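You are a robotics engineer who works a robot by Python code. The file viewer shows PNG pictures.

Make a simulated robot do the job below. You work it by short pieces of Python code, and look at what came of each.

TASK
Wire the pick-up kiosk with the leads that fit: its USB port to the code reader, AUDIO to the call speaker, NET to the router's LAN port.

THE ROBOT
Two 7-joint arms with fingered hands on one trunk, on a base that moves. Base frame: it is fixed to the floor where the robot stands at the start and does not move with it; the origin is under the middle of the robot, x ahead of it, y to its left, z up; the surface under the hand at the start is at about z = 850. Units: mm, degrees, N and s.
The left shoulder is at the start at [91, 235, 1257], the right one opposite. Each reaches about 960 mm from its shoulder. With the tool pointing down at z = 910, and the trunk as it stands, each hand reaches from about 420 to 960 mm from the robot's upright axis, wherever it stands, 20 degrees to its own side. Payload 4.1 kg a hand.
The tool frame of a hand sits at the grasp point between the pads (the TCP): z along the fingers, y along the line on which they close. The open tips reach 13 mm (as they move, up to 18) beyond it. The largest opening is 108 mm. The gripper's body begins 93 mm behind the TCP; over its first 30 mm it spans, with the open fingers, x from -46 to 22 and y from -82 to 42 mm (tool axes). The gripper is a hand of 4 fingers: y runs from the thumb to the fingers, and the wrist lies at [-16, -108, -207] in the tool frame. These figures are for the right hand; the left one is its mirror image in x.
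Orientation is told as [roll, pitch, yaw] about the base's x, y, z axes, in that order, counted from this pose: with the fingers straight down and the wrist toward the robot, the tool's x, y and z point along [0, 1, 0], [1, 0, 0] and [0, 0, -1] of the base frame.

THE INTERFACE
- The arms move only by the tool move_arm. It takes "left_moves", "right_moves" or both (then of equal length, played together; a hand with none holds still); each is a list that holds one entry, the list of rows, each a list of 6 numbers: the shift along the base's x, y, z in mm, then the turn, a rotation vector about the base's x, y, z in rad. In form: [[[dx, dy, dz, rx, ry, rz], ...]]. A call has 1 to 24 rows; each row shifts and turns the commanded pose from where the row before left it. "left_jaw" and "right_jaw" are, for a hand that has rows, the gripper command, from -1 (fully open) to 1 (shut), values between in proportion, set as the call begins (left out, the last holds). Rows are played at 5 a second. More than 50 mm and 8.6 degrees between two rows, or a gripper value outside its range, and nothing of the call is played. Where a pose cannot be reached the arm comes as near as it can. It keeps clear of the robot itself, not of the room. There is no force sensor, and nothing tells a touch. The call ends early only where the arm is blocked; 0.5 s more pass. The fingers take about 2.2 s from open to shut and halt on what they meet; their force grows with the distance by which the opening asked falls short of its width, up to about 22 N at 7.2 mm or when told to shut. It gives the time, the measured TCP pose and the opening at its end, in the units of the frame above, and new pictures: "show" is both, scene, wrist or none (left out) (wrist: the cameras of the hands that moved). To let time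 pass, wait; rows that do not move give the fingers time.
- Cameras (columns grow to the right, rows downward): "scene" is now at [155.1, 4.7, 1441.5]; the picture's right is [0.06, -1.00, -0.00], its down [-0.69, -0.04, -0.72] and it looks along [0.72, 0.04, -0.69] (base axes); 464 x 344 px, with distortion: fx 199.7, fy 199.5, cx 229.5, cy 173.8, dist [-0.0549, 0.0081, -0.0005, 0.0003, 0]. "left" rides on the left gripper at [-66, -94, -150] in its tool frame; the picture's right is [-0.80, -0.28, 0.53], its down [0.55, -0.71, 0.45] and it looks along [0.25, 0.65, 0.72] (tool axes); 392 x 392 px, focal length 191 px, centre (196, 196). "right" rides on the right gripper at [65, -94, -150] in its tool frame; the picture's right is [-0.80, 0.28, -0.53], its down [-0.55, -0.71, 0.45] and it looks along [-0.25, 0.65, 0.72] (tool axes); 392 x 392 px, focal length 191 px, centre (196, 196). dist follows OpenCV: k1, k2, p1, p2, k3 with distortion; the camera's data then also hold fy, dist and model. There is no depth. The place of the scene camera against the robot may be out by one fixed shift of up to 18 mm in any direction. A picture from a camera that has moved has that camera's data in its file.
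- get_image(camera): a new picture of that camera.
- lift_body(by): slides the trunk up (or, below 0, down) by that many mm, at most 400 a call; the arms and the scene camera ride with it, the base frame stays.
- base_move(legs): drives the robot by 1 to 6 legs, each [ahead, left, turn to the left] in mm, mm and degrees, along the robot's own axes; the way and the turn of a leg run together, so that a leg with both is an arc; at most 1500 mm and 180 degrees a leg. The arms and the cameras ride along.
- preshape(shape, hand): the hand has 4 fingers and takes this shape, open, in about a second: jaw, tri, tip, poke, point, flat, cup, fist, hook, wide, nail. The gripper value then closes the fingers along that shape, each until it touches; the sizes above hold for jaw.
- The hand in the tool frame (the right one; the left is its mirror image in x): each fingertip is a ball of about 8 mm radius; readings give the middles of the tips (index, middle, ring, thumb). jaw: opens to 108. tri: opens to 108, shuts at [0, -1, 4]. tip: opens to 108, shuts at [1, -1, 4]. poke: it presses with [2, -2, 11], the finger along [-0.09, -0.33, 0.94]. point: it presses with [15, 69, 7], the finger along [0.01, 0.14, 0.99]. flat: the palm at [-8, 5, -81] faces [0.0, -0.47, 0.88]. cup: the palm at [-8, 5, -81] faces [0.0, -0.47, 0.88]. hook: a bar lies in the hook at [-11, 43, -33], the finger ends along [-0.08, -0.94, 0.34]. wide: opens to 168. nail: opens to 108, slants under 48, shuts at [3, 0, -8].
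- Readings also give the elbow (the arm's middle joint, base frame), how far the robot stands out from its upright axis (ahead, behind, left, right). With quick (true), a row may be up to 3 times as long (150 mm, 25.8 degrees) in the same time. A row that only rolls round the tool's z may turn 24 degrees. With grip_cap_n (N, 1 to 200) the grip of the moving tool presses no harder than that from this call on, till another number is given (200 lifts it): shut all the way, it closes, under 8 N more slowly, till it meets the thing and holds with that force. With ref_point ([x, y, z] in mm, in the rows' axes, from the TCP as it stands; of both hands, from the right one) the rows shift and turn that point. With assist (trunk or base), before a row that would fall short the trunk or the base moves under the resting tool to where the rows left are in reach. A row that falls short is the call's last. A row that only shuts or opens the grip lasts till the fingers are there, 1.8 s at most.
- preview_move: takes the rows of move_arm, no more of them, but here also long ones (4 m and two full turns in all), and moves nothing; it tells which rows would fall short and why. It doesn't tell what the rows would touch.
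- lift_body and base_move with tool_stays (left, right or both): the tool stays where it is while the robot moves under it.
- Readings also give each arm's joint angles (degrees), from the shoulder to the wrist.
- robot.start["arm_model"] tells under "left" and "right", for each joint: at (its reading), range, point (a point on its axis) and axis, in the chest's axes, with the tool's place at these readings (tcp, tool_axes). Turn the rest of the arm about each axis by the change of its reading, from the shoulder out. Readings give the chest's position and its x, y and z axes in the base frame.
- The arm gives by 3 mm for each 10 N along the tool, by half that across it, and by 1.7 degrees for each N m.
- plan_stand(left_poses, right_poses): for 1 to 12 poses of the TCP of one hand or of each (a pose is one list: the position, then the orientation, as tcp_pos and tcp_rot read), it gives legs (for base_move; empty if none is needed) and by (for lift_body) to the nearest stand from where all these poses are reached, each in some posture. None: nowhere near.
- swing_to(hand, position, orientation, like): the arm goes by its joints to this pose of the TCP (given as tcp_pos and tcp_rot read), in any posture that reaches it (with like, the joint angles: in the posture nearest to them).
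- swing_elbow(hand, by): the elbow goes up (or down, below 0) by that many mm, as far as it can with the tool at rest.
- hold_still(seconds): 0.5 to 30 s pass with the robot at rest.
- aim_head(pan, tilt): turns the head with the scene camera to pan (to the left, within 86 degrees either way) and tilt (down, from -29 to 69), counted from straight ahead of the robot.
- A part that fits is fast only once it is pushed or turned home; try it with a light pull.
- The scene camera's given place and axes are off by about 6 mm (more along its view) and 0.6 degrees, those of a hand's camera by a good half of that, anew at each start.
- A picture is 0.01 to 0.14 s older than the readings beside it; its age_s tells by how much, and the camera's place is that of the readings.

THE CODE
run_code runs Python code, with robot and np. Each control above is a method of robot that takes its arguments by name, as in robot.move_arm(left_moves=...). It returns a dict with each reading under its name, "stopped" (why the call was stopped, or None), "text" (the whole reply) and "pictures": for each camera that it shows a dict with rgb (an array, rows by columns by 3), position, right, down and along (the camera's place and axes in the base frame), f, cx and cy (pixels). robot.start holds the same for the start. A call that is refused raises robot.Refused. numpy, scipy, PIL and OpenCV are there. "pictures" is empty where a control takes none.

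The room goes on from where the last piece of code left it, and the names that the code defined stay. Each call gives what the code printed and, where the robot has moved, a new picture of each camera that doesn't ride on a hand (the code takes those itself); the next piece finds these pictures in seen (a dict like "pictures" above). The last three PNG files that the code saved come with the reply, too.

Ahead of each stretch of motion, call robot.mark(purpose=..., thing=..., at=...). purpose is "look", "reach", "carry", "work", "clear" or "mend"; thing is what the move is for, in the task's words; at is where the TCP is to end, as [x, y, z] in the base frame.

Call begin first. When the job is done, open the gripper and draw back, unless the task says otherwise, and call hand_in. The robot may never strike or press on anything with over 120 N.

Request:
begin()

```text
The code runs in /workdir/runs/start0.
time: 0.0
left_tcp_pos: [629.7, 227.4, 1263.3]
left_tcp_rot: [0.0, 0.0, 0.1]
left_width: 107.6
left_shape: jaw
left_fingertips: [[-9.6, 61.2, 3.9], [9.7, 61.2, 4.1], [27.6, 62.0, 0.3], [6.7, -61.5, 1.9]]
left_joint angles: [70.9, 56.5, -29.3, 118.6, 66.7, -109.2, 61.6]
left_elbow: [387.7, 478.2, 1256.3]
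right_tcp_pos: [500.8, -311.4, 1215.2]
right_tcp_rot: [0.0, 0.0, 0.0]
right_width: 107.6
right_shape: jaw
right_fingertips: [[9.2, 60.9, 4.3], [-9.9, 62.5, 4.2], [-28.0, 62.0, 0.3], [-6.8, -61.3, 2.4]]
right_joint angles: [53.2, 82.2, -14.4, 119.5, -99.1, 95.4, -134.0]
right_elbow: [240.5, -588.7, 1282.7]
trunk travel left (down, up): [-750.0, 190.0]
robot x, y, heading: [-0.5, -0.4, -0.1]
stands out: [711.0, 289.0, 558.0, 667.0]
chest position: [4.1, -0.8, 1243.1]
chest axes: [[1.0, 0.0, -0.0038], [0.0, 1.0, 0.0006], [0.0038, -0.0006, 1.0]]
head pan, tilt: [3.2, 43.6]
at 0 s; pictures: scene
```

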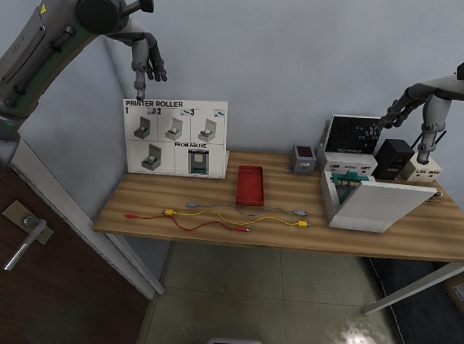

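```python
from PIL import Image
import cv2, json
print(robot.start.keys())
print(robot.start['arm_model'])
def save(p,name,s=3,crop=None):
    im=p['rgb']
    if crop: 
        x0,y0,x1,y1=crop; im=im[y0:y1,x0:x1]
    im=cv2.resize(np.ascontiguousarray(im),None,fx=s,fy=s,interpolation=cv2.INTER_CUBIC)
    Image.fromarray(im).save(name)
r=robot.get_image(camera='scene'); print(r.keys()); p0=r['pictures']['scene']
print({k:v for k,v in p0.items() if k!='rgb'})
save(p0,'s.png',3)
pl=robot.get_image(camera='left')['pictures']['left']; pr=robot.get_image(camera='right')['pictures']['right']
save(pl,'l.png',2);save(pr,'r.png',2)
print({k:v for k,v in pl.items() if k!='rgb'})
print({k:v for k,v in pr.items() if k!='rgb'})
```

```text
dict_keys(['stopped', 'text', 'time', 'left_tcp_pos', 'left_tcp_rot', 'left_width', 'left_shape', 'left_fingertips', 'left_joint angles', 'left_elbow', 'right_tcp_pos', 'right_tcp_rot', 'right_width', 'right_shape', 'right_fingertips', 'right_joint angles', 'right_elbow', 'trunk travel left (down, up)', 'robot x, y, heading', 'stands out', 'chest position', 'chest axes', 'head pan, tilt', 'pictures', 'arm_model'])
{'left': {'at': [70.93, 56.52, -29.34, 118.55, 66.75, -109.23, 61.63], 'range': [[-66.0, 170.0], [-23.0, 147.0], [-147.0, 147.0], [2.0, 144.0], [-164.0, 164.0], [-115.0, 115.0], [-172.0, 172.0]], 'point': [[65.3, 166.4, 0.5], [85.8, 235.6, 14.5], [169.8, 313.8, 8.5], [383.9, 477.9, 13.0], [429.4, 400.4, 76.8], [510.1, 245.0, 231.6], [543.5, 245.0, 188.0]], 'axis': [[0.0011, -0.9555, -0.295], [0.3233, -0.2788, 0.9043], [-0.7312, -0.6802, 0.0517], [0.3652, -0.4544, -0.8125], [-0.1566, 0.8304, -0.5348], [-0.699, -0.4757, -0.534], [-0.6072, 0.0004, 0.7945]], 'slides': [False, False, False, False, False, False, False], 'tcp': [619.7, 228.7, 25.4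], 'tool_axes': [[-0.0003, 1.0, -0.0007], [1.0, 0.0003, 0.0068], [0.0068, -0.0007, -1.0]]}, 'right': {'at': [53.18, 82.18, -14.36, 119.54, -99.14, 95.39, -134.05], 'range': [[-66.0, 170.0], [-23.0, 147.0], [-147.0, 147.0], [2.0, 144.0], [-164.0, 164.0], [-115.0, 115.0], [-172.0, 172.0]], 'point': [[65.3, -165.0, 0.6], [82.6, -236.0, 9.1], [121.5, -344.0, 12.2], [236.1, -587.0, 38.1], [309.2, -532.7, 100.1], [382.7, -326.7, 182.6], [416.1, -326.7, 138.9]], 'axis': [[-0.0011, -0.9552, 0.296], [-0.5964, -0.237, -0.7669], [0.3382, -0.9407, 0.0276], [-0.5572, -0.1765, 0.8114], [0.493, 0.7159, 0.4943], [-0.5712, 0.695, -0.4368], [0.607, -0.0005, -0.7947]], 'slides': [False, False, False, False, False, False, False], 'tcp': [492.2, -310.6, -23.6], 'tool_axes': [[0.0, 1.0, -0.0007], [1.0, 0.0, 0.0065], [0.0065, -0.0007, -1.0]]}}
dict_keys(['stopped', 'text', 'taken', 'pictures'])
{'position': array([ 155.1,    4.7, 1441.5]), 'right': array([ 5.520e-02, -9.985e-01, -8.000e-04]), 'down': array([-0.6908, -0.0376, -0.722 ]), 'along': array([ 0.7209,  0.0404, -0.6919]), 'f': 199.7, 'cx': 229.5, 'cy': 173.8, 'fy': 199.5, 'dist': array([-0.0549,  0.0081, -0.0005,  0.0003,  0.    ]), 'model': 'radial', 'age_s': 0.032}
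{'position': array([ 535.2,  160.6, 1413.9]), 'right': array([-0.2829, -0.7983, -0.5318]), 'down': array([-0.7067,  0.5483, -0.4472]), 'along': array([ 0.6486,  0.2493, -0.7192]), 'f': 190.7, 'cx': 196.0, 'cy': 196.0, 'age_s': 0.028}
{'position': array([ 407.3, -247. , 1365.6]), 'right': array([ 0.2842, -0.7983,  0.531 ]), 'down': array([-0.7063, -0.5488, -0.4472]), 'along': array([ 0.6484, -0.2479, -0.7198]), 'f': 190.7, 'cx': 196.0, 'cy': 196.0, 'age_s': 0.033}
at 0 s; pictures: s.png, l.png, r.png
```

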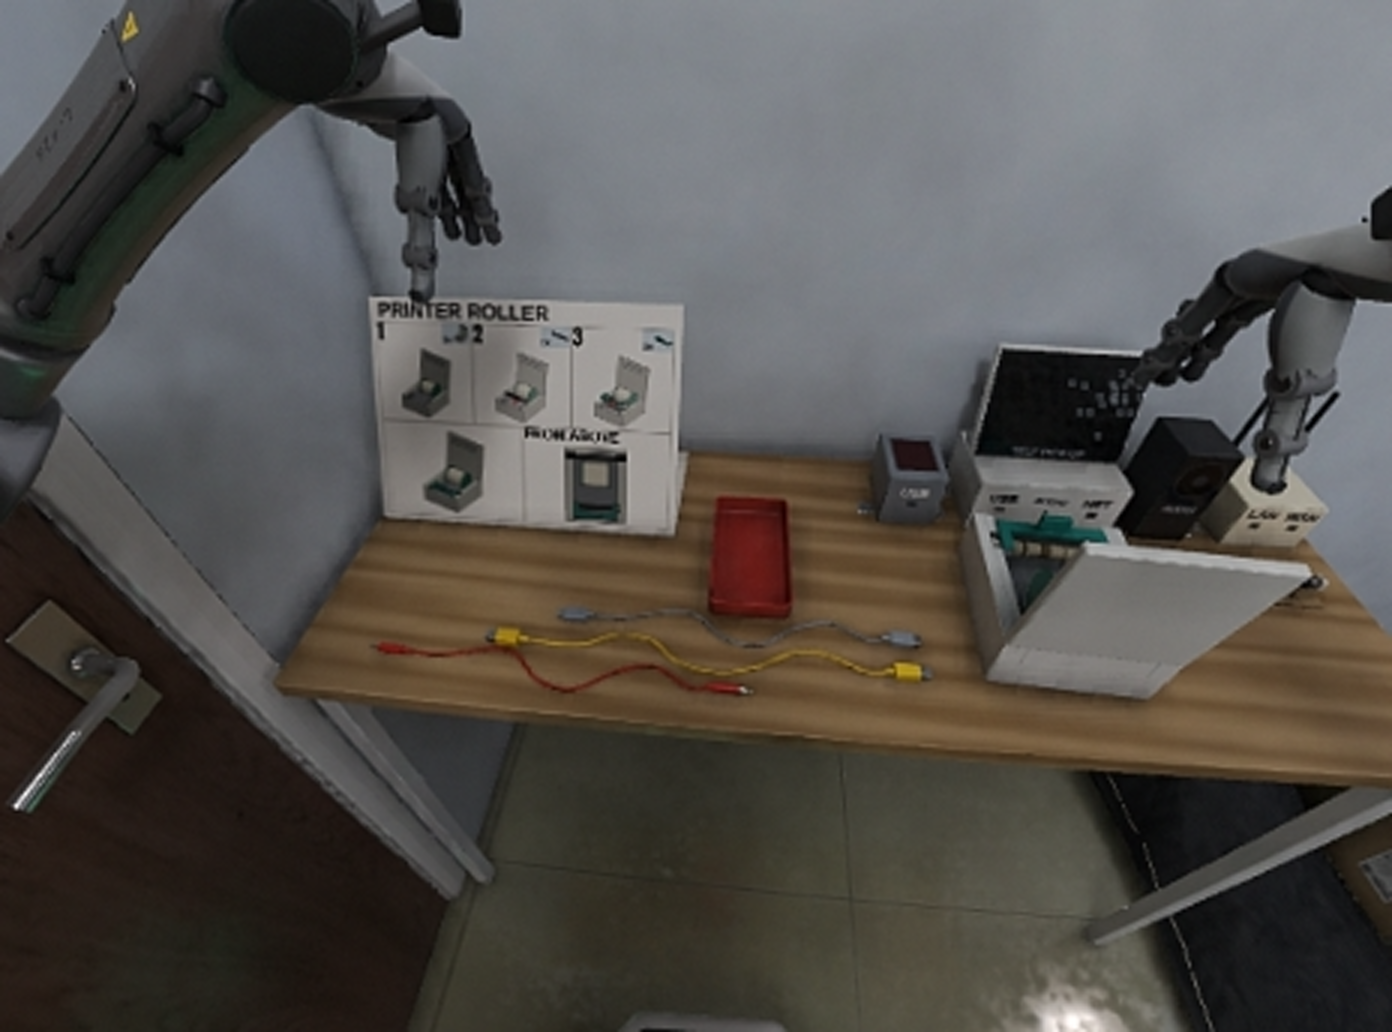

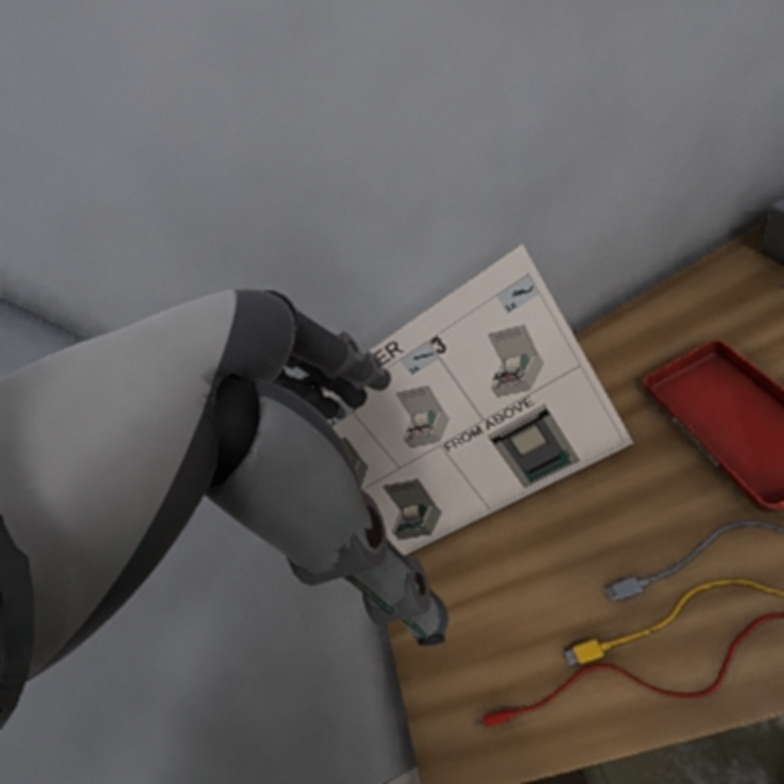

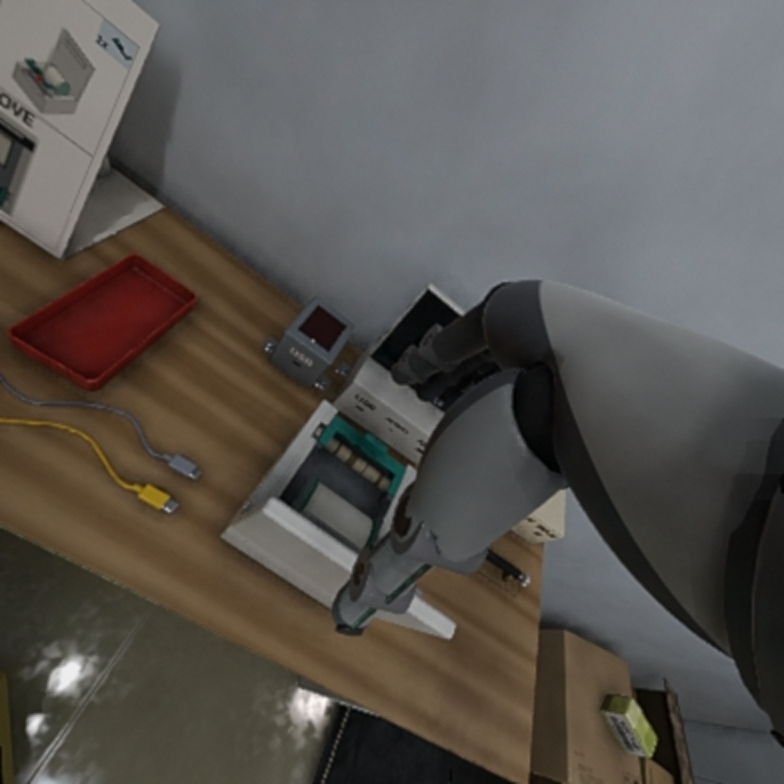

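```python
def ray(p,u,v):
    fx=p['f']; fy=p.get('fy',fx)
    if 'dist' in p and p['dist'] is not None:
        K=np.array([[fx,0,p['cx']],[0,fy,p['cy']],[0,0,1.]])
        x,y=cv2.undistortPoints(np.array([[[u,v]]],float),K,np.array(p['dist'],float))[0,0]
    else: x,y=(u-p['cx'])/fx,(v-p['cy'])/fy
    d=np.array(p['along'])+x*np.array(p['right'])+y*np.array(p['down'])
    return np.array(p['position'],float),d/np.linalg.norm(d)
def onz(p,u,v,z):
    o,d=ray(p,u,v); return o+d*(z-o[2])/d[2]
def onx(p,u,v,x):
    o,d=ray(p,u,v); return o+d*(x-o[0])/d[0]
def proj(p,P):
    P=np.atleast_2d(np.array(P,float))-p['position']
    x=P@p['right'];y=P@p['down'];z=P@p['along']
    x=x/z;y=y/z
    if 'dist' in p and p['dist'] is not None:
        k1,k2,p1,p2,k3=p['dist'];r2=x*x+y*y;k=1+k1*r2+k2*r2*r2+k3*r2**3
        x,y=x*k+2*p1*x*y+p2*(r2+2*x*x),y*k+p1*(r2+2*y*y)+2*p2*x*y
    return np.c_[p['cx']+p['f']*x,p['cy']+p.get('fy',p['f'])*y]
def tri(obs):
    A=np.zeros((3,3));b=np.zeros(3);rs=[]
    for p,u,v in obs:
        o,d=ray(p,u,v);M=np.eye(3)-np.outer(d,d);A+=M;b+=M@o;rs.append((o,M))
    X=np.linalg.solve(A,b)
    return X,[round(float(np.linalg.norm(M@(X-o))),1) for o,M in rs]
np.set_printoptions(precision=1,suppress=True)
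def S(u,v,s=3): return ((u+.5)/s-.5,(v+.5)/s-.5)
for n,a,b in [('yelR',(908,672),(155,497)),('greyR',(902,639),(183,465)),('usbport reader',(911,504),(296,364)),('kiosk usb',(1000,509),(359,410))]:
    print(n,tri([(p0,*S(*a)),(pr,*S(*b,2))]))
for n,a,b in [('yelL',(507,637),(588,652)),('greyL',(576,614),(626,588)),('redL',(394,649),(498,718))]:
    print(n,tri([(p0,*S(*a)),(pl,*S(*b,2))]))
for n,a in dict(redR=(725,689),tableFL=(277,685),tableFR=(1390,778),back=(780,455),prFL=(986,680),prFR=(1146,698),readerFL=(880,522),readerFR=(937,523),spkFL=(1122,535),spkFR=(1185,540),rtFL=(1222,543),rtFR=(1297,547),trayNL=(712,614),trayNR=(790,617),trayFR=(787,505)).items():
    print(n,onz(p0,*S(*a),850))
save(p0,'s.png',8,(280,105,450,240))
save(pr,'r.png',6,(120,130,300,330))
```

```text
yelR (array([ 519. , -208.5,  884. ]), [3.1, 3.1])
greyR (array([ 562.5, -210.9,  883.3]), [2.8, 2.8])
usbport reader (array([ 744.7, -250. ,  924.5]), [0.7, 0.7])
kiosk usb (array([ 731.5, -358.9,  933.1]), [0.6, 0.6])
yelL (array([546.8, 244.5, 869.1]), [5.9, 5.9])
greyL (array([586.3, 172.1, 865.6]), [6.8, 6.8])
redL (array([522.7, 371.3, 869.2]), [5.8, 5.8])
redR [506.4 -14.8 850. ]
tableFL [478.1 493.6 850. ]
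tableFR [ 427.1 -707.2  850. ]
back [937.  -98.4 850. ]
prFL [ 531.4 -310.7  850. ]
prFR [ 514.4 -487.6  850. ]
readerFL [ 787.  -233.7  850. ]
readerFR [ 789.4 -316.1  850. ]
spkFL [ 778.7 -581.   850. ]
spkFR [ 773.1 -671.1  850. ]
rtFL [ 769.7 -724.2  850. ]
rtFR [ 767.1 -835.   850. ]
trayNL [609.9   2.6 850. ]
trayNR [610.3 -93.2 850. ]
trayFR [ 816.2 -102.2  850. ]
at 0 s; pictures: s.png, r.png
```

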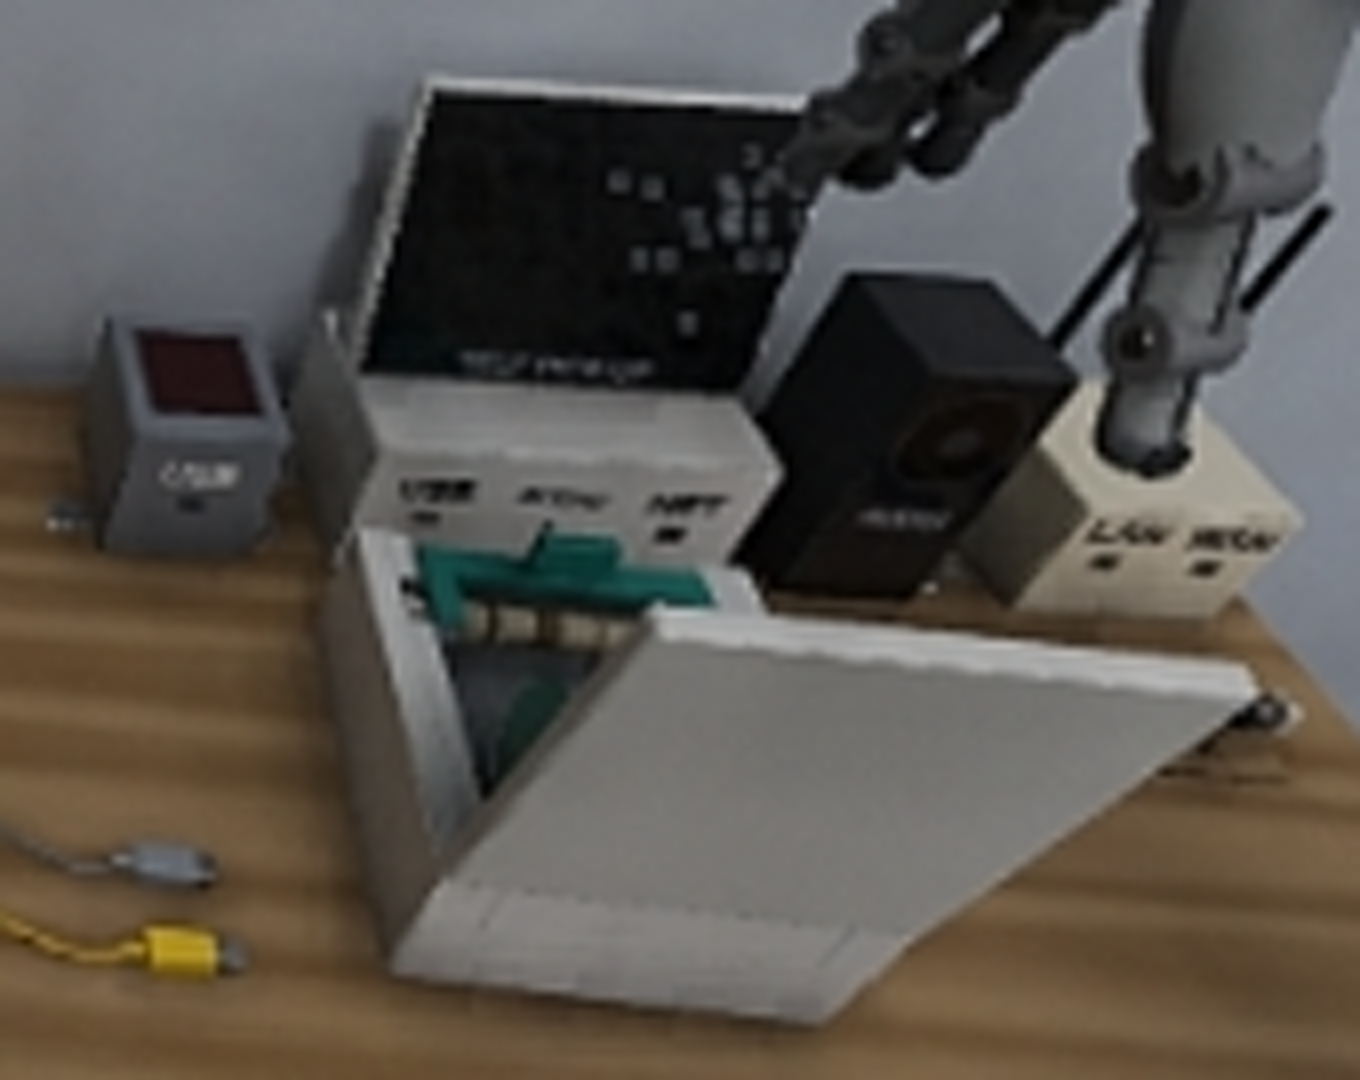

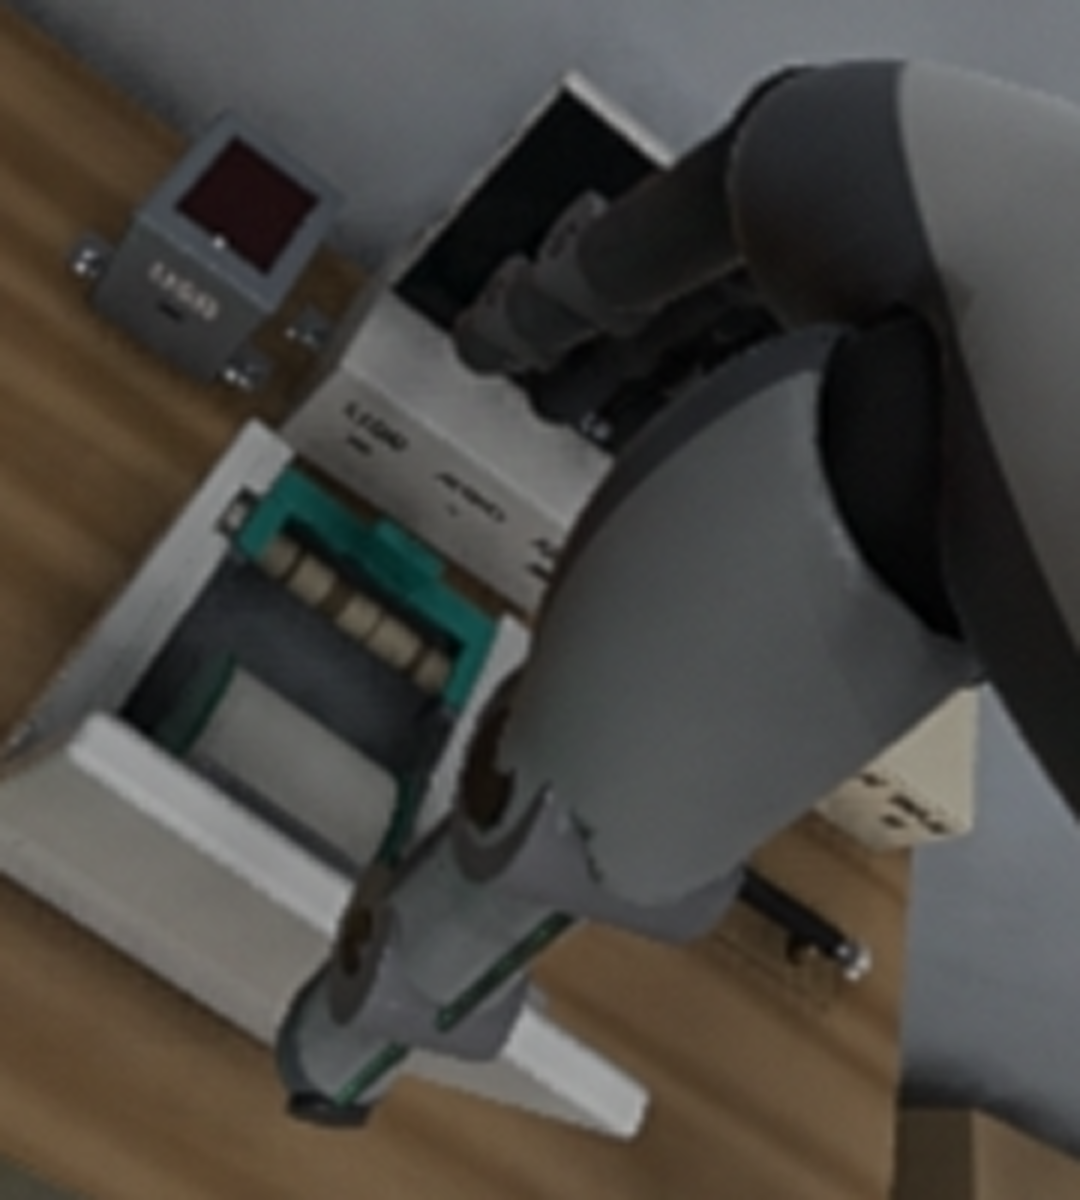

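```python
def grid(p,name,crop,s=8,step=10,gain=1.0,gamma=1.0,marks=None):
    x0,y0,x1,y1=crop
    im=np.ascontiguousarray(p['rgb'][y0:y1,x0:x1]).astype(np.float32)/255
    im=cv2.resize(im,None,fx=s,fy=s,interpolation=cv2.INTER_CUBIC)
    im=(np.clip(np.clip(im,0,1)*gain,0,1)**gamma*255).astype(np.uint8)
    im=cv2.copyMakeBorder(im,20,0,30,0,cv2.BORDER_CONSTANT,value=(255,255,255))
    for x in range((x0+step-1)//step*step,x1,step):
        X=int((x-x0+.5)*s)+30; cv2.line(im,(X,14),(X,26),(255,0,0),1); cv2.putText(im,str(x),(X-12,12),0,0.4,(0,0,0),1)
        for y in range((y0+step-1)//step*step,y1,step):
            Y=int((y-y0+.5)*s)+20; cv2.circle(im,(X,Y),1,(0,255,255),-1)
    for y in range((y0+step-1)//step*step,y1,step):
        Y=int((y-y0+.5)*s)+20; cv2.line(im,(26,Y),(36,Y),(255,0,0),1); cv2.putText(im,str(y),(0,Y+4),0,0.4,(0,0,0),1)
    if marks is not None:
        for m in marks:
            X=int(round((m[0]-x0+.5)*s-.5))+30;Y=int(round((m[1]-y0+.5)*s-.5))+20
            cv2.drawMarker(im,(X,Y),(255,0,255),cv2.MARKER_CROSS,9,1)
    if name: Image.fromarray(im).save(name)
    return im
grid(p0,'a.png',(115,155,320,245),6,gamma=.8)
grid(pl,'b.png',(230,160,392,375),6,gamma=.8)
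grid(pr,'c.png',(0,90,130,275),6,gamma=.8)
```

```text
at 0 s; pictures: a.png, b.png, c.png
```

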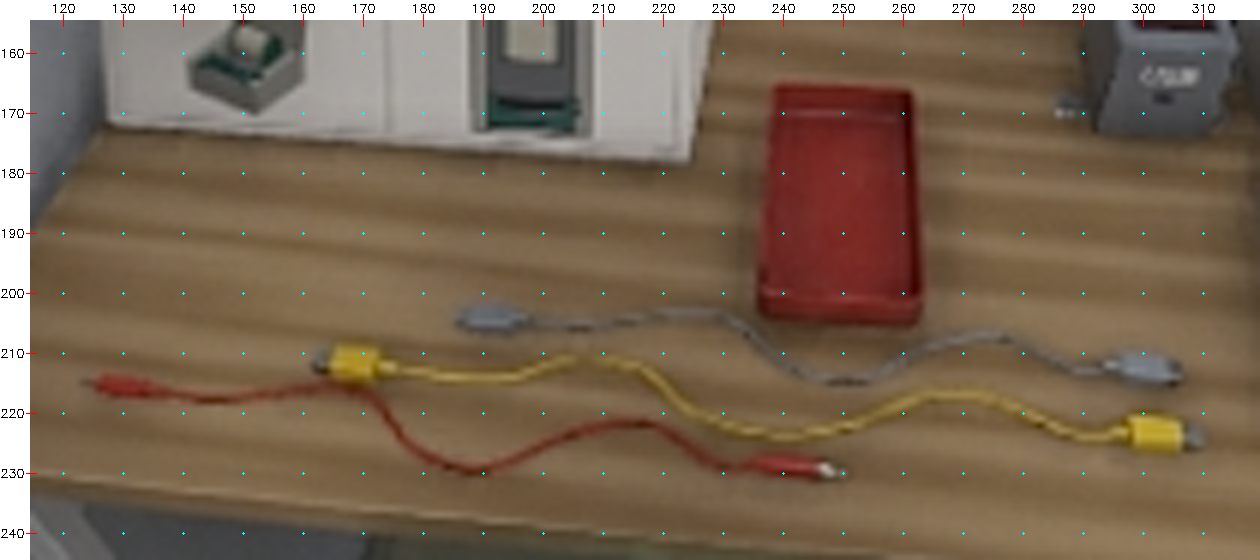

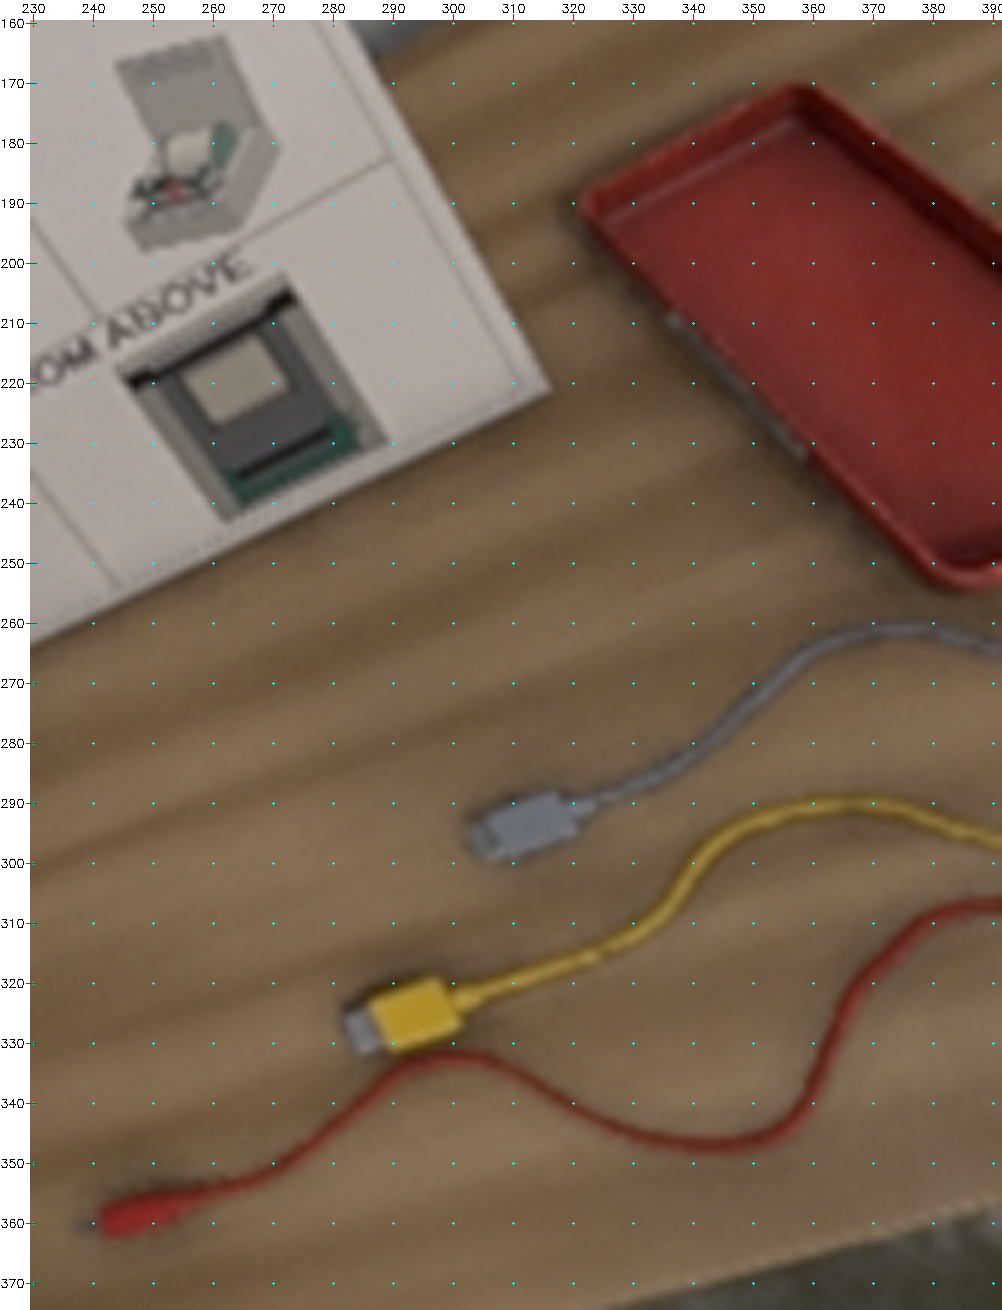

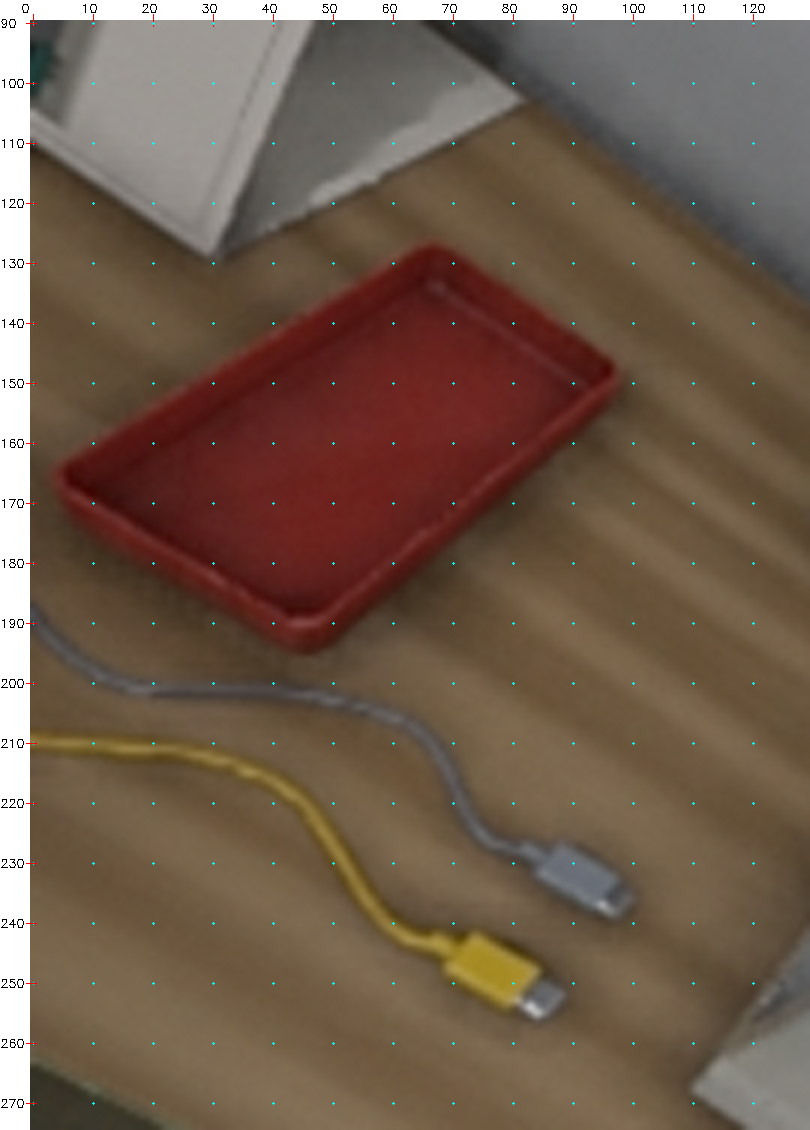

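```python
from scipy.optimize import least_squares
from scipy.spatial.transform import Rotation as Rot
def adj(p,dt,dr):
    q=dict(p);R=Rot.from_rotvec(dr).as_matrix()
    q['position']=np.array(p['position'])+dt
    for k in('right','down','along'): q[k]=R@np.array(p[k])
    return q
def R6(u,v): return (120+(u+.5)/6-.5,130+(v+.5)/6-.5)
def S8(u,v): return (280+(u+.5)/8-.5,105+(v+.5)/8-.5)
pts={
'poster':dict(s=(224.3,178),l=(316.5,221.3),r=(30,129)),
'trayFL':dict(s=(238.8,165.7),l=(321.8,189.3),r=(66.5,127)),
'trayFR':dict(s=(261,166.3),l=(357.5,170.3),r=(97.3,148)),
'trayNL':dict(s=(236.5,200.3),l=(383.5,252.5),r=(4.5,165.3)),
'trayNR':dict(s=(262.3,201),r=(45.5,190)),
'yelR':dict(s=(301.8,223.2),r=(76.6,247.6)),
'greyR':dict(s=(299.8,212.3),r=(90.6,232)),
'yelL':dict(s=(168.5,211.5),l=(293.7,325.3)),
'greyL':dict(s=(191.7,204),l=(313,293.5)),
'redL':dict(s=(130,215.6),l=(247,358.8)),
'rdUSB':dict(s=S8(191,503),r=R6(173,313)),
'kUSB':dict(s=S8(426,518),r=R6(359,446)),
'kNET':dict(s=S8(670,535),r=R6(543,573)),
'WAN':dict(s=S8(1205,569),r=R6(893,822)),
'prFarL':dict(s=S8(358,527),r=R6(254,420)),
'prFarR':dict(s=S8(748,570),r=R6(529,628)),
'prNearLbot':dict(s=S8(390,970),r=(110,267.3)),
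'lidTL':dict(s=S8(655,607),r=R6(97,712)),
'lidTR':dict(s=S8(1250,667),r=R6(648,1100)),
'lever':dict(s=S8(548,537),r=R6(385,520)),
'kioskTopL':dict(s=S8(378,456),r=R6(343,366)),
'screenBL':dict(s=S8(362,373),r=R6(393,292)),
'screenTL':dict(s=S8(427,76),r=R6(570,72)),
'rdTopL':dict(s=S8(133,432),r=R6(136,216)),
'rdTopR':dict(s=S8(288,438),r=R6(273,312)),
'roller':dict(s=S8(1285,712),r=R6(855,962)),
}
cams=dict(s=p0,l=pl,r=pr);names=list(pts)
X0=np.array([tri([(cams[c],*uv) for c,uv in pts[n].items()])[0] for n in names])
def res(x):
    cc={c:adj(cams[c],x[6*i:6*i+3],x[6*i+3:6*i+6]) for i,c in enumerate('slr')}
    X=x[18:].reshape(-1,3);r=[]
    for n,P in zip(names,X):
        for c,uv in pts[n].items(): r+=list((proj(cc[c],P)[0]-uv)/0.5)
    r+=list(x[0:3]/10)+list(x[3:6]/0.007)+list(x[6:9]/2)+list(x[9:12]/0.004)+list(x[12:15]/2)+list(x[15:18]/0.004)
    r+=[(X[names.index('yelR')][2]-X[names.index('yelL')][2])/.5,(X[names.index('greyR')][2]-X[names.index('greyL')][2])/.5]
    return np.array(r)
sol=least_squares(res,np.r_[np.zeros(18),X0.ravel()],loss='soft_l1')
x=sol.x
for i,c in enumerate('slr'): print(c,x[6*i:6*i+3],np.degrees(x[6*i+3:6*i+6]).round(2).tolist())
for n,P in zip(names,x[18:].reshape(-1,3)): print(n,P)
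print(np.abs(sol.fun).max(),np.sqrt((sol.fun**2).mean()))
p0c=adj(p0,x[0:3],x[3:6]);plc=adj(pl,x[6:9],x[9:12]);prc=adj(pr,x[12:15],x[15:18])
sc_dt,sc_dr=x[0:3].copy(),x[3:6].copy()
```

```text
s [ 2.5  8.7 -3.1] [0.16, 0.31, 0.13]
l [ 1.1 -0.3 -0.7] [-0.05, -0.11, 0.01]
r [-1.3  0.1  0.8] [0.08, -0.0, 0.08]
poster [724.4  69.1 862.7]
trayFL [779.4  12.5 885.3]
trayFR [778.3 -79.4 884. ]
trayNL [599.7  16.1 883.8]
trayNR [597.6 -74.4 884. ]
yelR [ 525.  -202.   866.9]
greyR [ 570.1 -204.8  864.1]
yelL [547.7 249.5 866.9]
greyL [586.5 176.8 864.1]
redL [524.  382.1 863.6]
rdUSB [ 768.7 -250.   896. ]
kUSB [ 760.  -365.3  899.7]
kNET [ 760.3 -491.7  894.5]
WAN [ 745.8 -761.1  898. ]
prFarL [ 712.8 -306.4  934.8]
prFarR [ 683.6 -467.2  948. ]
prNearLbot [ 519.5 -287.6  866.7]
lidTL [ 503.6 -285.4 1096.7]
lidTR [ 483.3 -456.5 1100.4]
lever [ 689.1 -376.7  956.7]
kioskTopL [ 770.9 -332.8  931.7]
screenBL [ 822.4 -336.2  943.2]
screenTL [ 862.6 -333.7 1085.7]
rdTopL [ 770.8 -211.1  939.3]
rdTopR [ 771.7 -288.2  937.1]
roller [ 657.8 -746.2  890.1]
3.709497981230413 0.5209169738844405
at 0 s; pictures: none, as the robot has not moved
```

```python
robot.mark(purpose='reach',thing='USB lead',at=[570,-205,870])
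r=robot.preshape(shape='nail',hand='right')
r=robot.preshape(shape='nail',hand='left')
print(r['text'])
def pic(c): return robot.get_image(camera=c)['pictures'][c]
save(pic('scene'),'s.png',3);save(pic('left'),'l.png',2);save(pic('right'),'r.png',2)
```

```text
time: 1.9
left_tcp_pos: [630.0, 227.6, 1263.6]
left_tcp_rot: [0.1, 0.1, 0.1]
left_width: 100.9
left_shape: nail
left_fingertips: [[-1.1, 60.9, 3.1], [10.8, -4.3, -48.3], [26.6, -8.7, -54.5], [6.7, -61.5, 1.9]]
left_joint angles: [71.0, 56.5, -29.4, 118.4, 66.8, -109.3, 61.6]
left_elbow: [387.7, 478.2, 1256.3]
right_tcp_pos: [501.1, -311.0, 1215.3]
right_tcp_rot: [0.1, 0.0, 0.0]
right_width: 99.9
right_shape: nail
right_fingertips: [[0.9, 60.9, 2.9], [-10.8, -4.0, -50.8], [-27.1, -7.5, -59.7], [-6.8, -61.3, 2.4]]
right_joint angles: [53.3, 82.1, -14.5, 119.5, -99.1, 95.5, -134.0]
right_elbow: [242.3, -587.2, 1282.3]
trunk travel left (down, up): [-750.0, 190.0]
robot x, y, heading: [-0.5, -0.4, -0.1]
stands out: [700.0, 289.0, 557.0, 667.0]
chest position: [4.1, -0.8, 1243.1]
chest axes: [[1.0, 0.0, -0.0038], [0.0, 1.0, 0.0006], [0.0038, -0.0006, 1.0]]
head pan, tilt: [3.2, 43.6]
at 3 s; pictures: scene, s.png, l.png, r.png
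```

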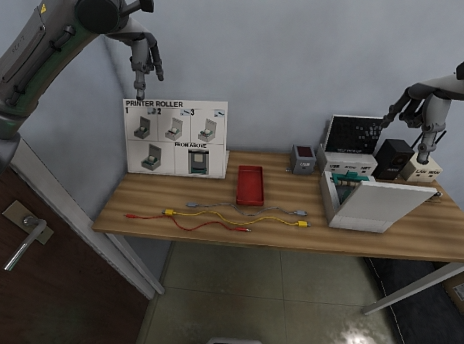

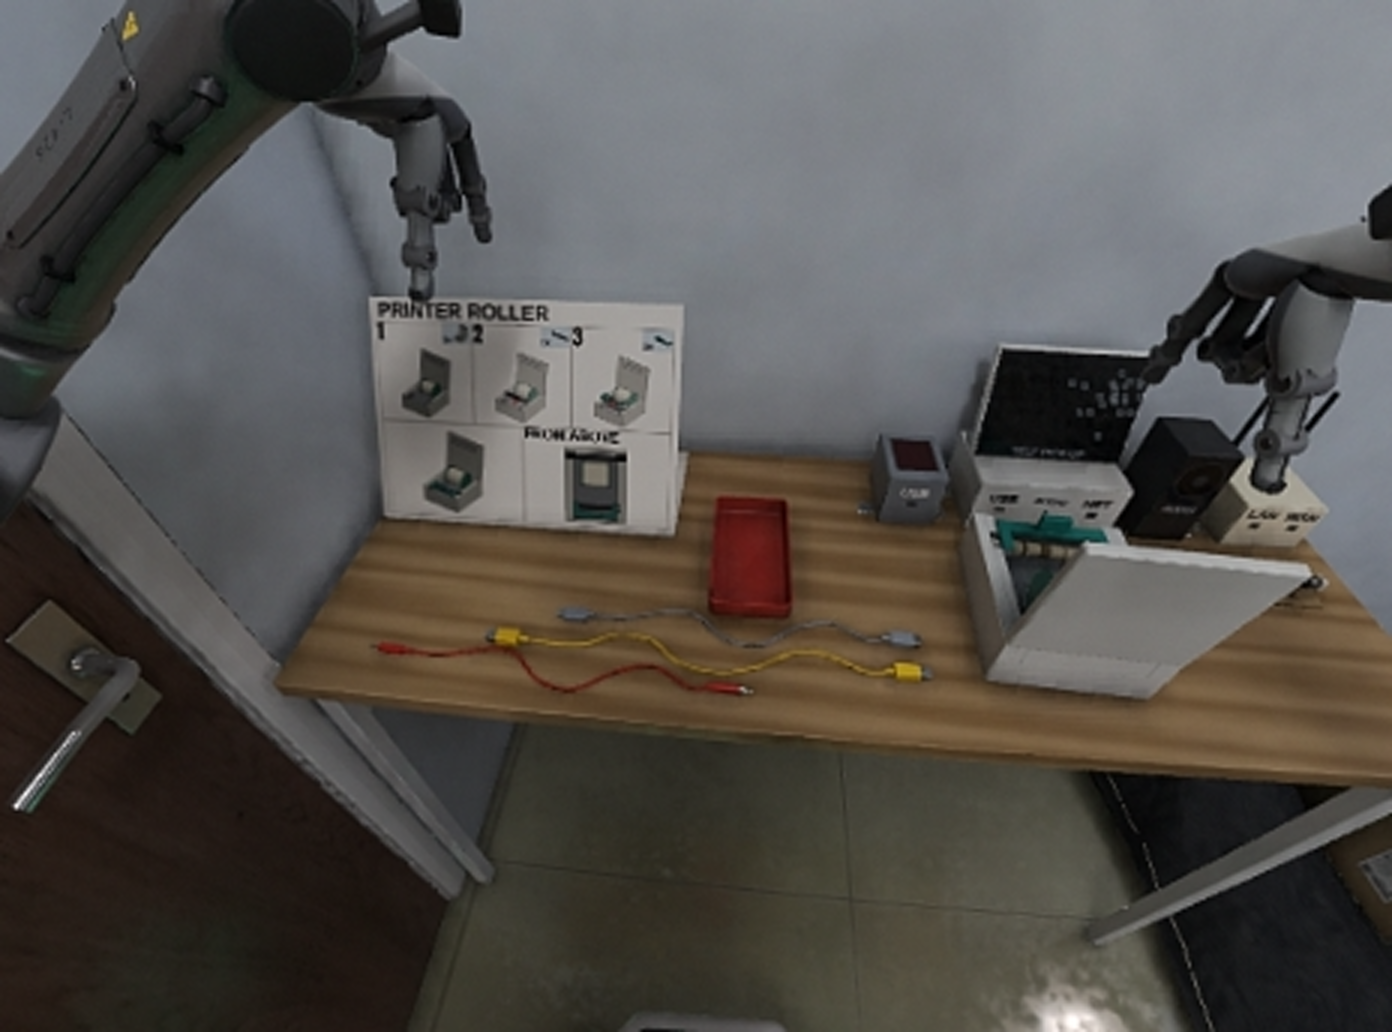

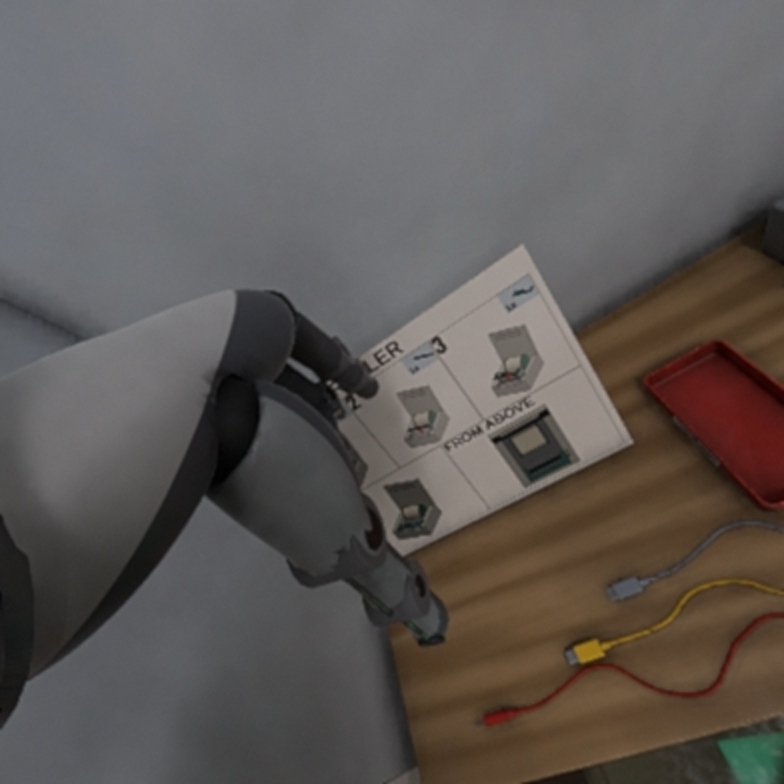

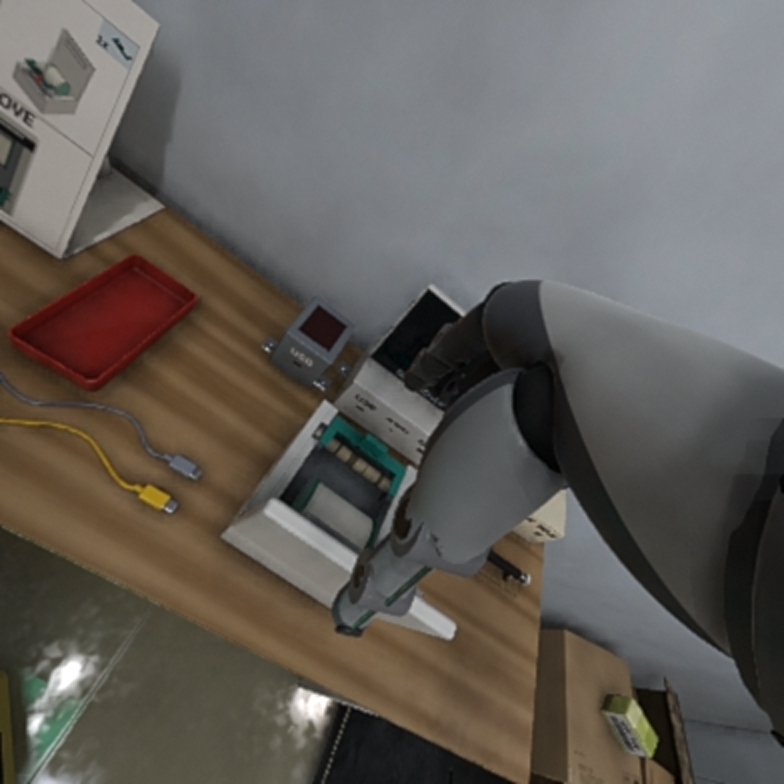

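```python
R0=np.array([[0,1,0],[1,0,0],[0,0,-1.]]).T
def Rr(rpy): return Rot.from_euler('xyz',rpy,degrees=True).as_matrix()@R0
def rpy(R): return Rot.from_matrix(R@R0.T).as_euler('xyz',degrees=True)
last=r
cmd={h:[np.array(robot.start[h+'_tcp_pos'],float),Rr(robot.start[h+'_tcp_rot'])] for h in('left','right')}
def meas(h,r=None):
    r=r or last
    return np.array(r[h+'_tcp_pos'],float),Rr(r[h+'_tcp_rot'])
CAM={}
for h,p in(('left',pl),('right',pr)):
    P,R=meas(h,robot.start)
    CAM[h]=(R.T@(p['position']-P),R.T@np.c_[p['right'],p['down'],p['along']])
    print(h,CAM[h][0],CAM[h][1].round(3).tolist())
def vcam(h,P,R):
    t,A=CAM[h];B=R@A
    return dict(position=np.array(P)+R@t,right=B[:,0],down=B[:,1],along=B[:,2],f=190.7,cx=196.,cy=196.)
from scipy.interpolate import PchipInterpolator
from scipy.spatial.transform import Slerp
def path(start,wps,n=None,vmax=42,wmax=7.5,ease=True):
    Ps=[start[0]]+[np.array(w[0],float) for w in wps];Rs=[start[1]]+[w[1] for w in wps]
    d=[max(np.linalg.norm(Ps[i+1]-Ps[i])/vmax,np.degrees(Rot.from_matrix(Rs[i+1]@Rs[i].T).magnitude())/wmax,1e-3) for i in range(len(wps))]
    t=np.r_[0,np.cumsum(d)];f=PchipInterpolator(t,np.array(Ps));sl=Slerp(t,Rot.from_matrix(np.array(Rs)))
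    N=n or max(1,int(np.ceil(t[-1]+(1 if ease and t[-1]>1.5 else 0))))
    while True:
        w=np.ones(N)
        if ease and N>=3: w[0]=.55;w[-1]=.45
        s=np.clip(np.r_[0,np.cumsum(w)]/w.sum()*t[-1],0,t[-1])
        P=f(s);R=sl(s)
        rows=np.c_[np.diff(P,axis=0),(R[1:]*R[:-1].inv()).as_rotvec()]
        if np.linalg.norm(rows[:,:3],axis=1).max()<=49 and np.degrees(np.linalg.norm(rows[:,3:],axis=1).max())<=8.5: return rows
        N+=1
def plan(L=None,R=None,n=None,**k):
    w={h:v for h,v in(('left',L),('right',R)) if v}
    rows={h:path(cmd[h],v,n,**k) for h,v in w.items()}
    while len({len(v) for v in rows.values()})>1:
        N=max(len(v) for v in rows.values());rows={h:path(cmd[h],v,N,**k) for h,v in w.items()}
    return w,rows
def prev(L=None,R=None,**k):
    w,rows=plan(L,R,**k)
    r=robot.preview_move(**{h+'_moves':[v.tolist()] for h,v in rows.items()});print(len(list(rows.values())[0]),r['text']);return r
log=[]
def go(L=None,R=None,lj=None,rj=None,n=None,cap=None,vmax=42,wmax=7.5,ease=True,**kw):
    global last
    w,rows=plan(L,R,n,vmax=vmax,wmax=wmax,ease=ease)
    N=len(list(rows.values())[0])
    for i in range(0,N,24):
        a={h+'_moves':[v[i:i+24].tolist()] for h,v in rows.items()}
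        if lj is not None:a['left_jaw']=lj
        if rj is not None:a['right_jaw']=rj
        if cap is not None:a['grip_cap_n']=cap
        last=robot.move_arm(**a,**kw)
        if last['stopped']: print('STOPPED',last['stopped']);print(last['text']);break
    for h,v in w.items():
        cmd[h]=[np.array(v[-1][0],float),v[-1][1]] if not last['stopped'] else list(meas(h))
        P,Rm=meas(h)
        print(h,'n',N,'pos',P,'rot',last[h+'_tcp_rot'],'err',P-cmd[h][0],np.degrees(Rot.from_matrix(Rm@cmd[h][1].T).as_rotvec()),'w',last[h+'_width'])
    return last
def J(w): return float(np.clip(1-w/54,-1,1))
PICS={}
def shot(c,name):
    p=pic(c);p['state']={h:meas(h) for h in('left','right')};p['cam']=c;PICS[name]=p;return p
K=np.array([[768,-250,896],[760,-365,898],[760,-428,898],[760,-491,896],[755,-600,897],[746,-710,898],[712,-306,935],[684,-467,948]])
for P,a in(([660,-500,1040],[0,0,0]),([640,-560,1040],[0,0,0]),([620,-560,1050],[0,0,-10]),([650,-420,1120],[0,0,-10])):
    print(P,a,proj(vcam('right',P,Rr(a)),K).round().tolist())
prev(R=[([610,-430,1170],Rr([0,0,0])),([660,-570,1040],Rr([0,0,0]))]);
```

```text
left [ -66.6  -94.6 -150.6] [[-0.798, 0.55, 0.248], [-0.284, -0.706, 0.649], [0.532, 0.447, 0.719]]
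right [  64.4  -93.5 -150.4] [[-0.798, -0.549, -0.248], [0.284, -0.706, 0.648], [-0.531, 0.447, 0.72]]
[660, -500, 1040] [0, 0, 0] [[37.0, 124.0], [102.0, 169.0], [135.0, 190.0], [165.0, 210.0], [211.0, 241.0], [251.0, 271.0], [43.0, 150.0], [144.0, 227.0]]
[640, -560, 1040] [0, 0, 0] [[9.0, 93.0], [76.0, 141.0], [111.0, 163.0], [142.0, 184.0], [189.0, 217.0], [231.0, 248.0], [9.0, 113.0], [112.0, 193.0]]
[620, -560, 1050] [0, 0, -10] [[-29.0, 97.0], [56.0, 142.0], [96.0, 161.0], [131.0, 178.0], [181.0, 203.0], [223.0, 226.0], [-20.0, 121.0], [106.0, 191.0]]
[650, -420, 1120] [0, 0, -10] [[64.0, 181.0], [123.0, 209.0], [151.0, 220.0], [176.0, 231.0], [214.0, 248.0], [247.0, 264.0], [83.0, 210.0], [169.0, 255.0]]
10 right hand would fall short: row 8, 9, 10 (row 8: joint 7 at its end (1 is at the shoulder); short by 21.0 mm and 0.0 degrees; another posture of the arm reaches the last pose; with assist the robot looks for a place from which the rows are in reach)
right fingertips at the last pose, as now bent (base frame): [[720.0, -569.0, 1038.0], [655.0, -580.0, 1092.0], [651.0, -597.0, 1100.0], [598.0, -577.0, 1039.0]]
at 5 s; pictures: scene
```

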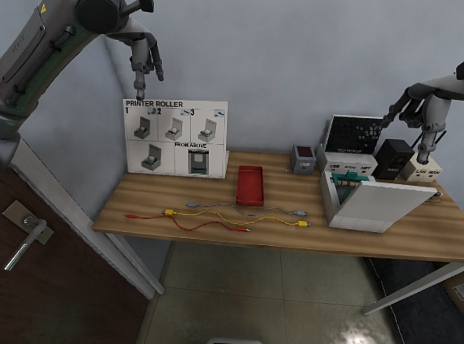

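```python
AM=robot.start['arm_model']
def fk(h,q,chest=None):
    m=AM[h];T=np.eye(3);t=np.zeros(3);pts=[]
    for a,p,ax,qi in zip(m['at'],m['point'],m['axis'],q):
        p=np.array(p);pts.append(T@p+t)
        Ri=Rot.from_rotvec(np.array(ax)/np.linalg.norm(ax)*np.radians(qi-a)).as_matrix()
        t=T@(p-Ri@p)+t;T=T@Ri
    P=T@np.array(m['tcp'])+t;R=T@np.array(m['tool_axes']).T
    c,A=chest if chest is not None else (np.array(last['chest position']),np.array(last['chest axes']).T)
    return c+A@P,A@R,[c+A@p for p in pts]
for h in('left','right'):
    P,R,pts_=fk(h,last[h+'_joint angles']);print(h,P,last[h+'_tcp_pos'],rpy(R),np.array(pts_).round().tolist())
def chest_at(x,y,dz=0,hd=0):
    A=Rot.from_euler('z',hd,degrees=True).as_matrix()
    return (np.array([x,y,1243.1+dz])+A@np.array([4.6,0,0]),A)
def ik(h,P,R,q0,chest=None,wc=0.02):
    rg=np.array(AM[h]['range']);mid=rg.mean(1);hw=(rg[:,1]-rg[:,0])/2
    def f(q):
        p,r,_=fk(h,q,chest)
        return np.r_[p-P,200*Rot.from_matrix(r@R.T).as_rotvec(),1.0*((q-mid)/hw)**4,wc*(q-q0)/10]
    s=least_squares(f,np.clip(q0,rg[:,0]+.1,rg[:,1]-.1),bounds=(rg[:,0],rg[:,1]),max_nfev=60)
    return s.x,np.linalg.norm(s.fun[:6]),np.minimum(s.x-rg[:,0],rg[:,1]-s.x).min()
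def flip(q):
    q=np.array(q,float);q[4]+=180 if q[4]<0 else -180;q[5]*=-1;q[6]+=180 if q[6]<0 else -180;return q
def Rt(h,yaw,tilt):
    # tilt: lean back over the cord (about closing axis), ring-finger side is the plug's nose
    s=-1 if h=='right' else 1
    return Rr([0,0,yaw])@Rot.from_euler('y',-s*tilt,degrees=True).as_matrix()
print(Rt('right',90,25)[:,2].round(2).tolist(),Rt('left',-90,25)[:,2].round(2).tolist())
```

```text
left [ 624.2  228.2 1266.3] [630.0, 227.6, 1263.6] [ 0.  -0.   0.1] [[69.0, 166.0, 1243.0], [90.0, 235.0, 1257.0], [174.0, 313.0, 1251.0], [388.0, 477.0, 1255.0], [434.0, 399.0, 1319.0], [516.0, 244.0, 1473.0], [549.0, 244.0, 1429.0]]
right [ 496.1 -311.  1217.1] [501.1, -311.0, 1215.3] [ 0. -0. -0.] [[69.0, -166.0, 1243.0], [87.0, -237.0, 1252.0], [126.0, -345.0, 1255.0], [241.0, -588.0, 1280.0], [314.0, -533.0, 1342.0], [388.0, -327.0, 1424.0], [421.0, -327.0, 1380.0]]
[-0.42, 0.0, -0.91] [-0.42, -0.0, -0.91]
at 5 s; pictures: none, as the robot has not moved
```

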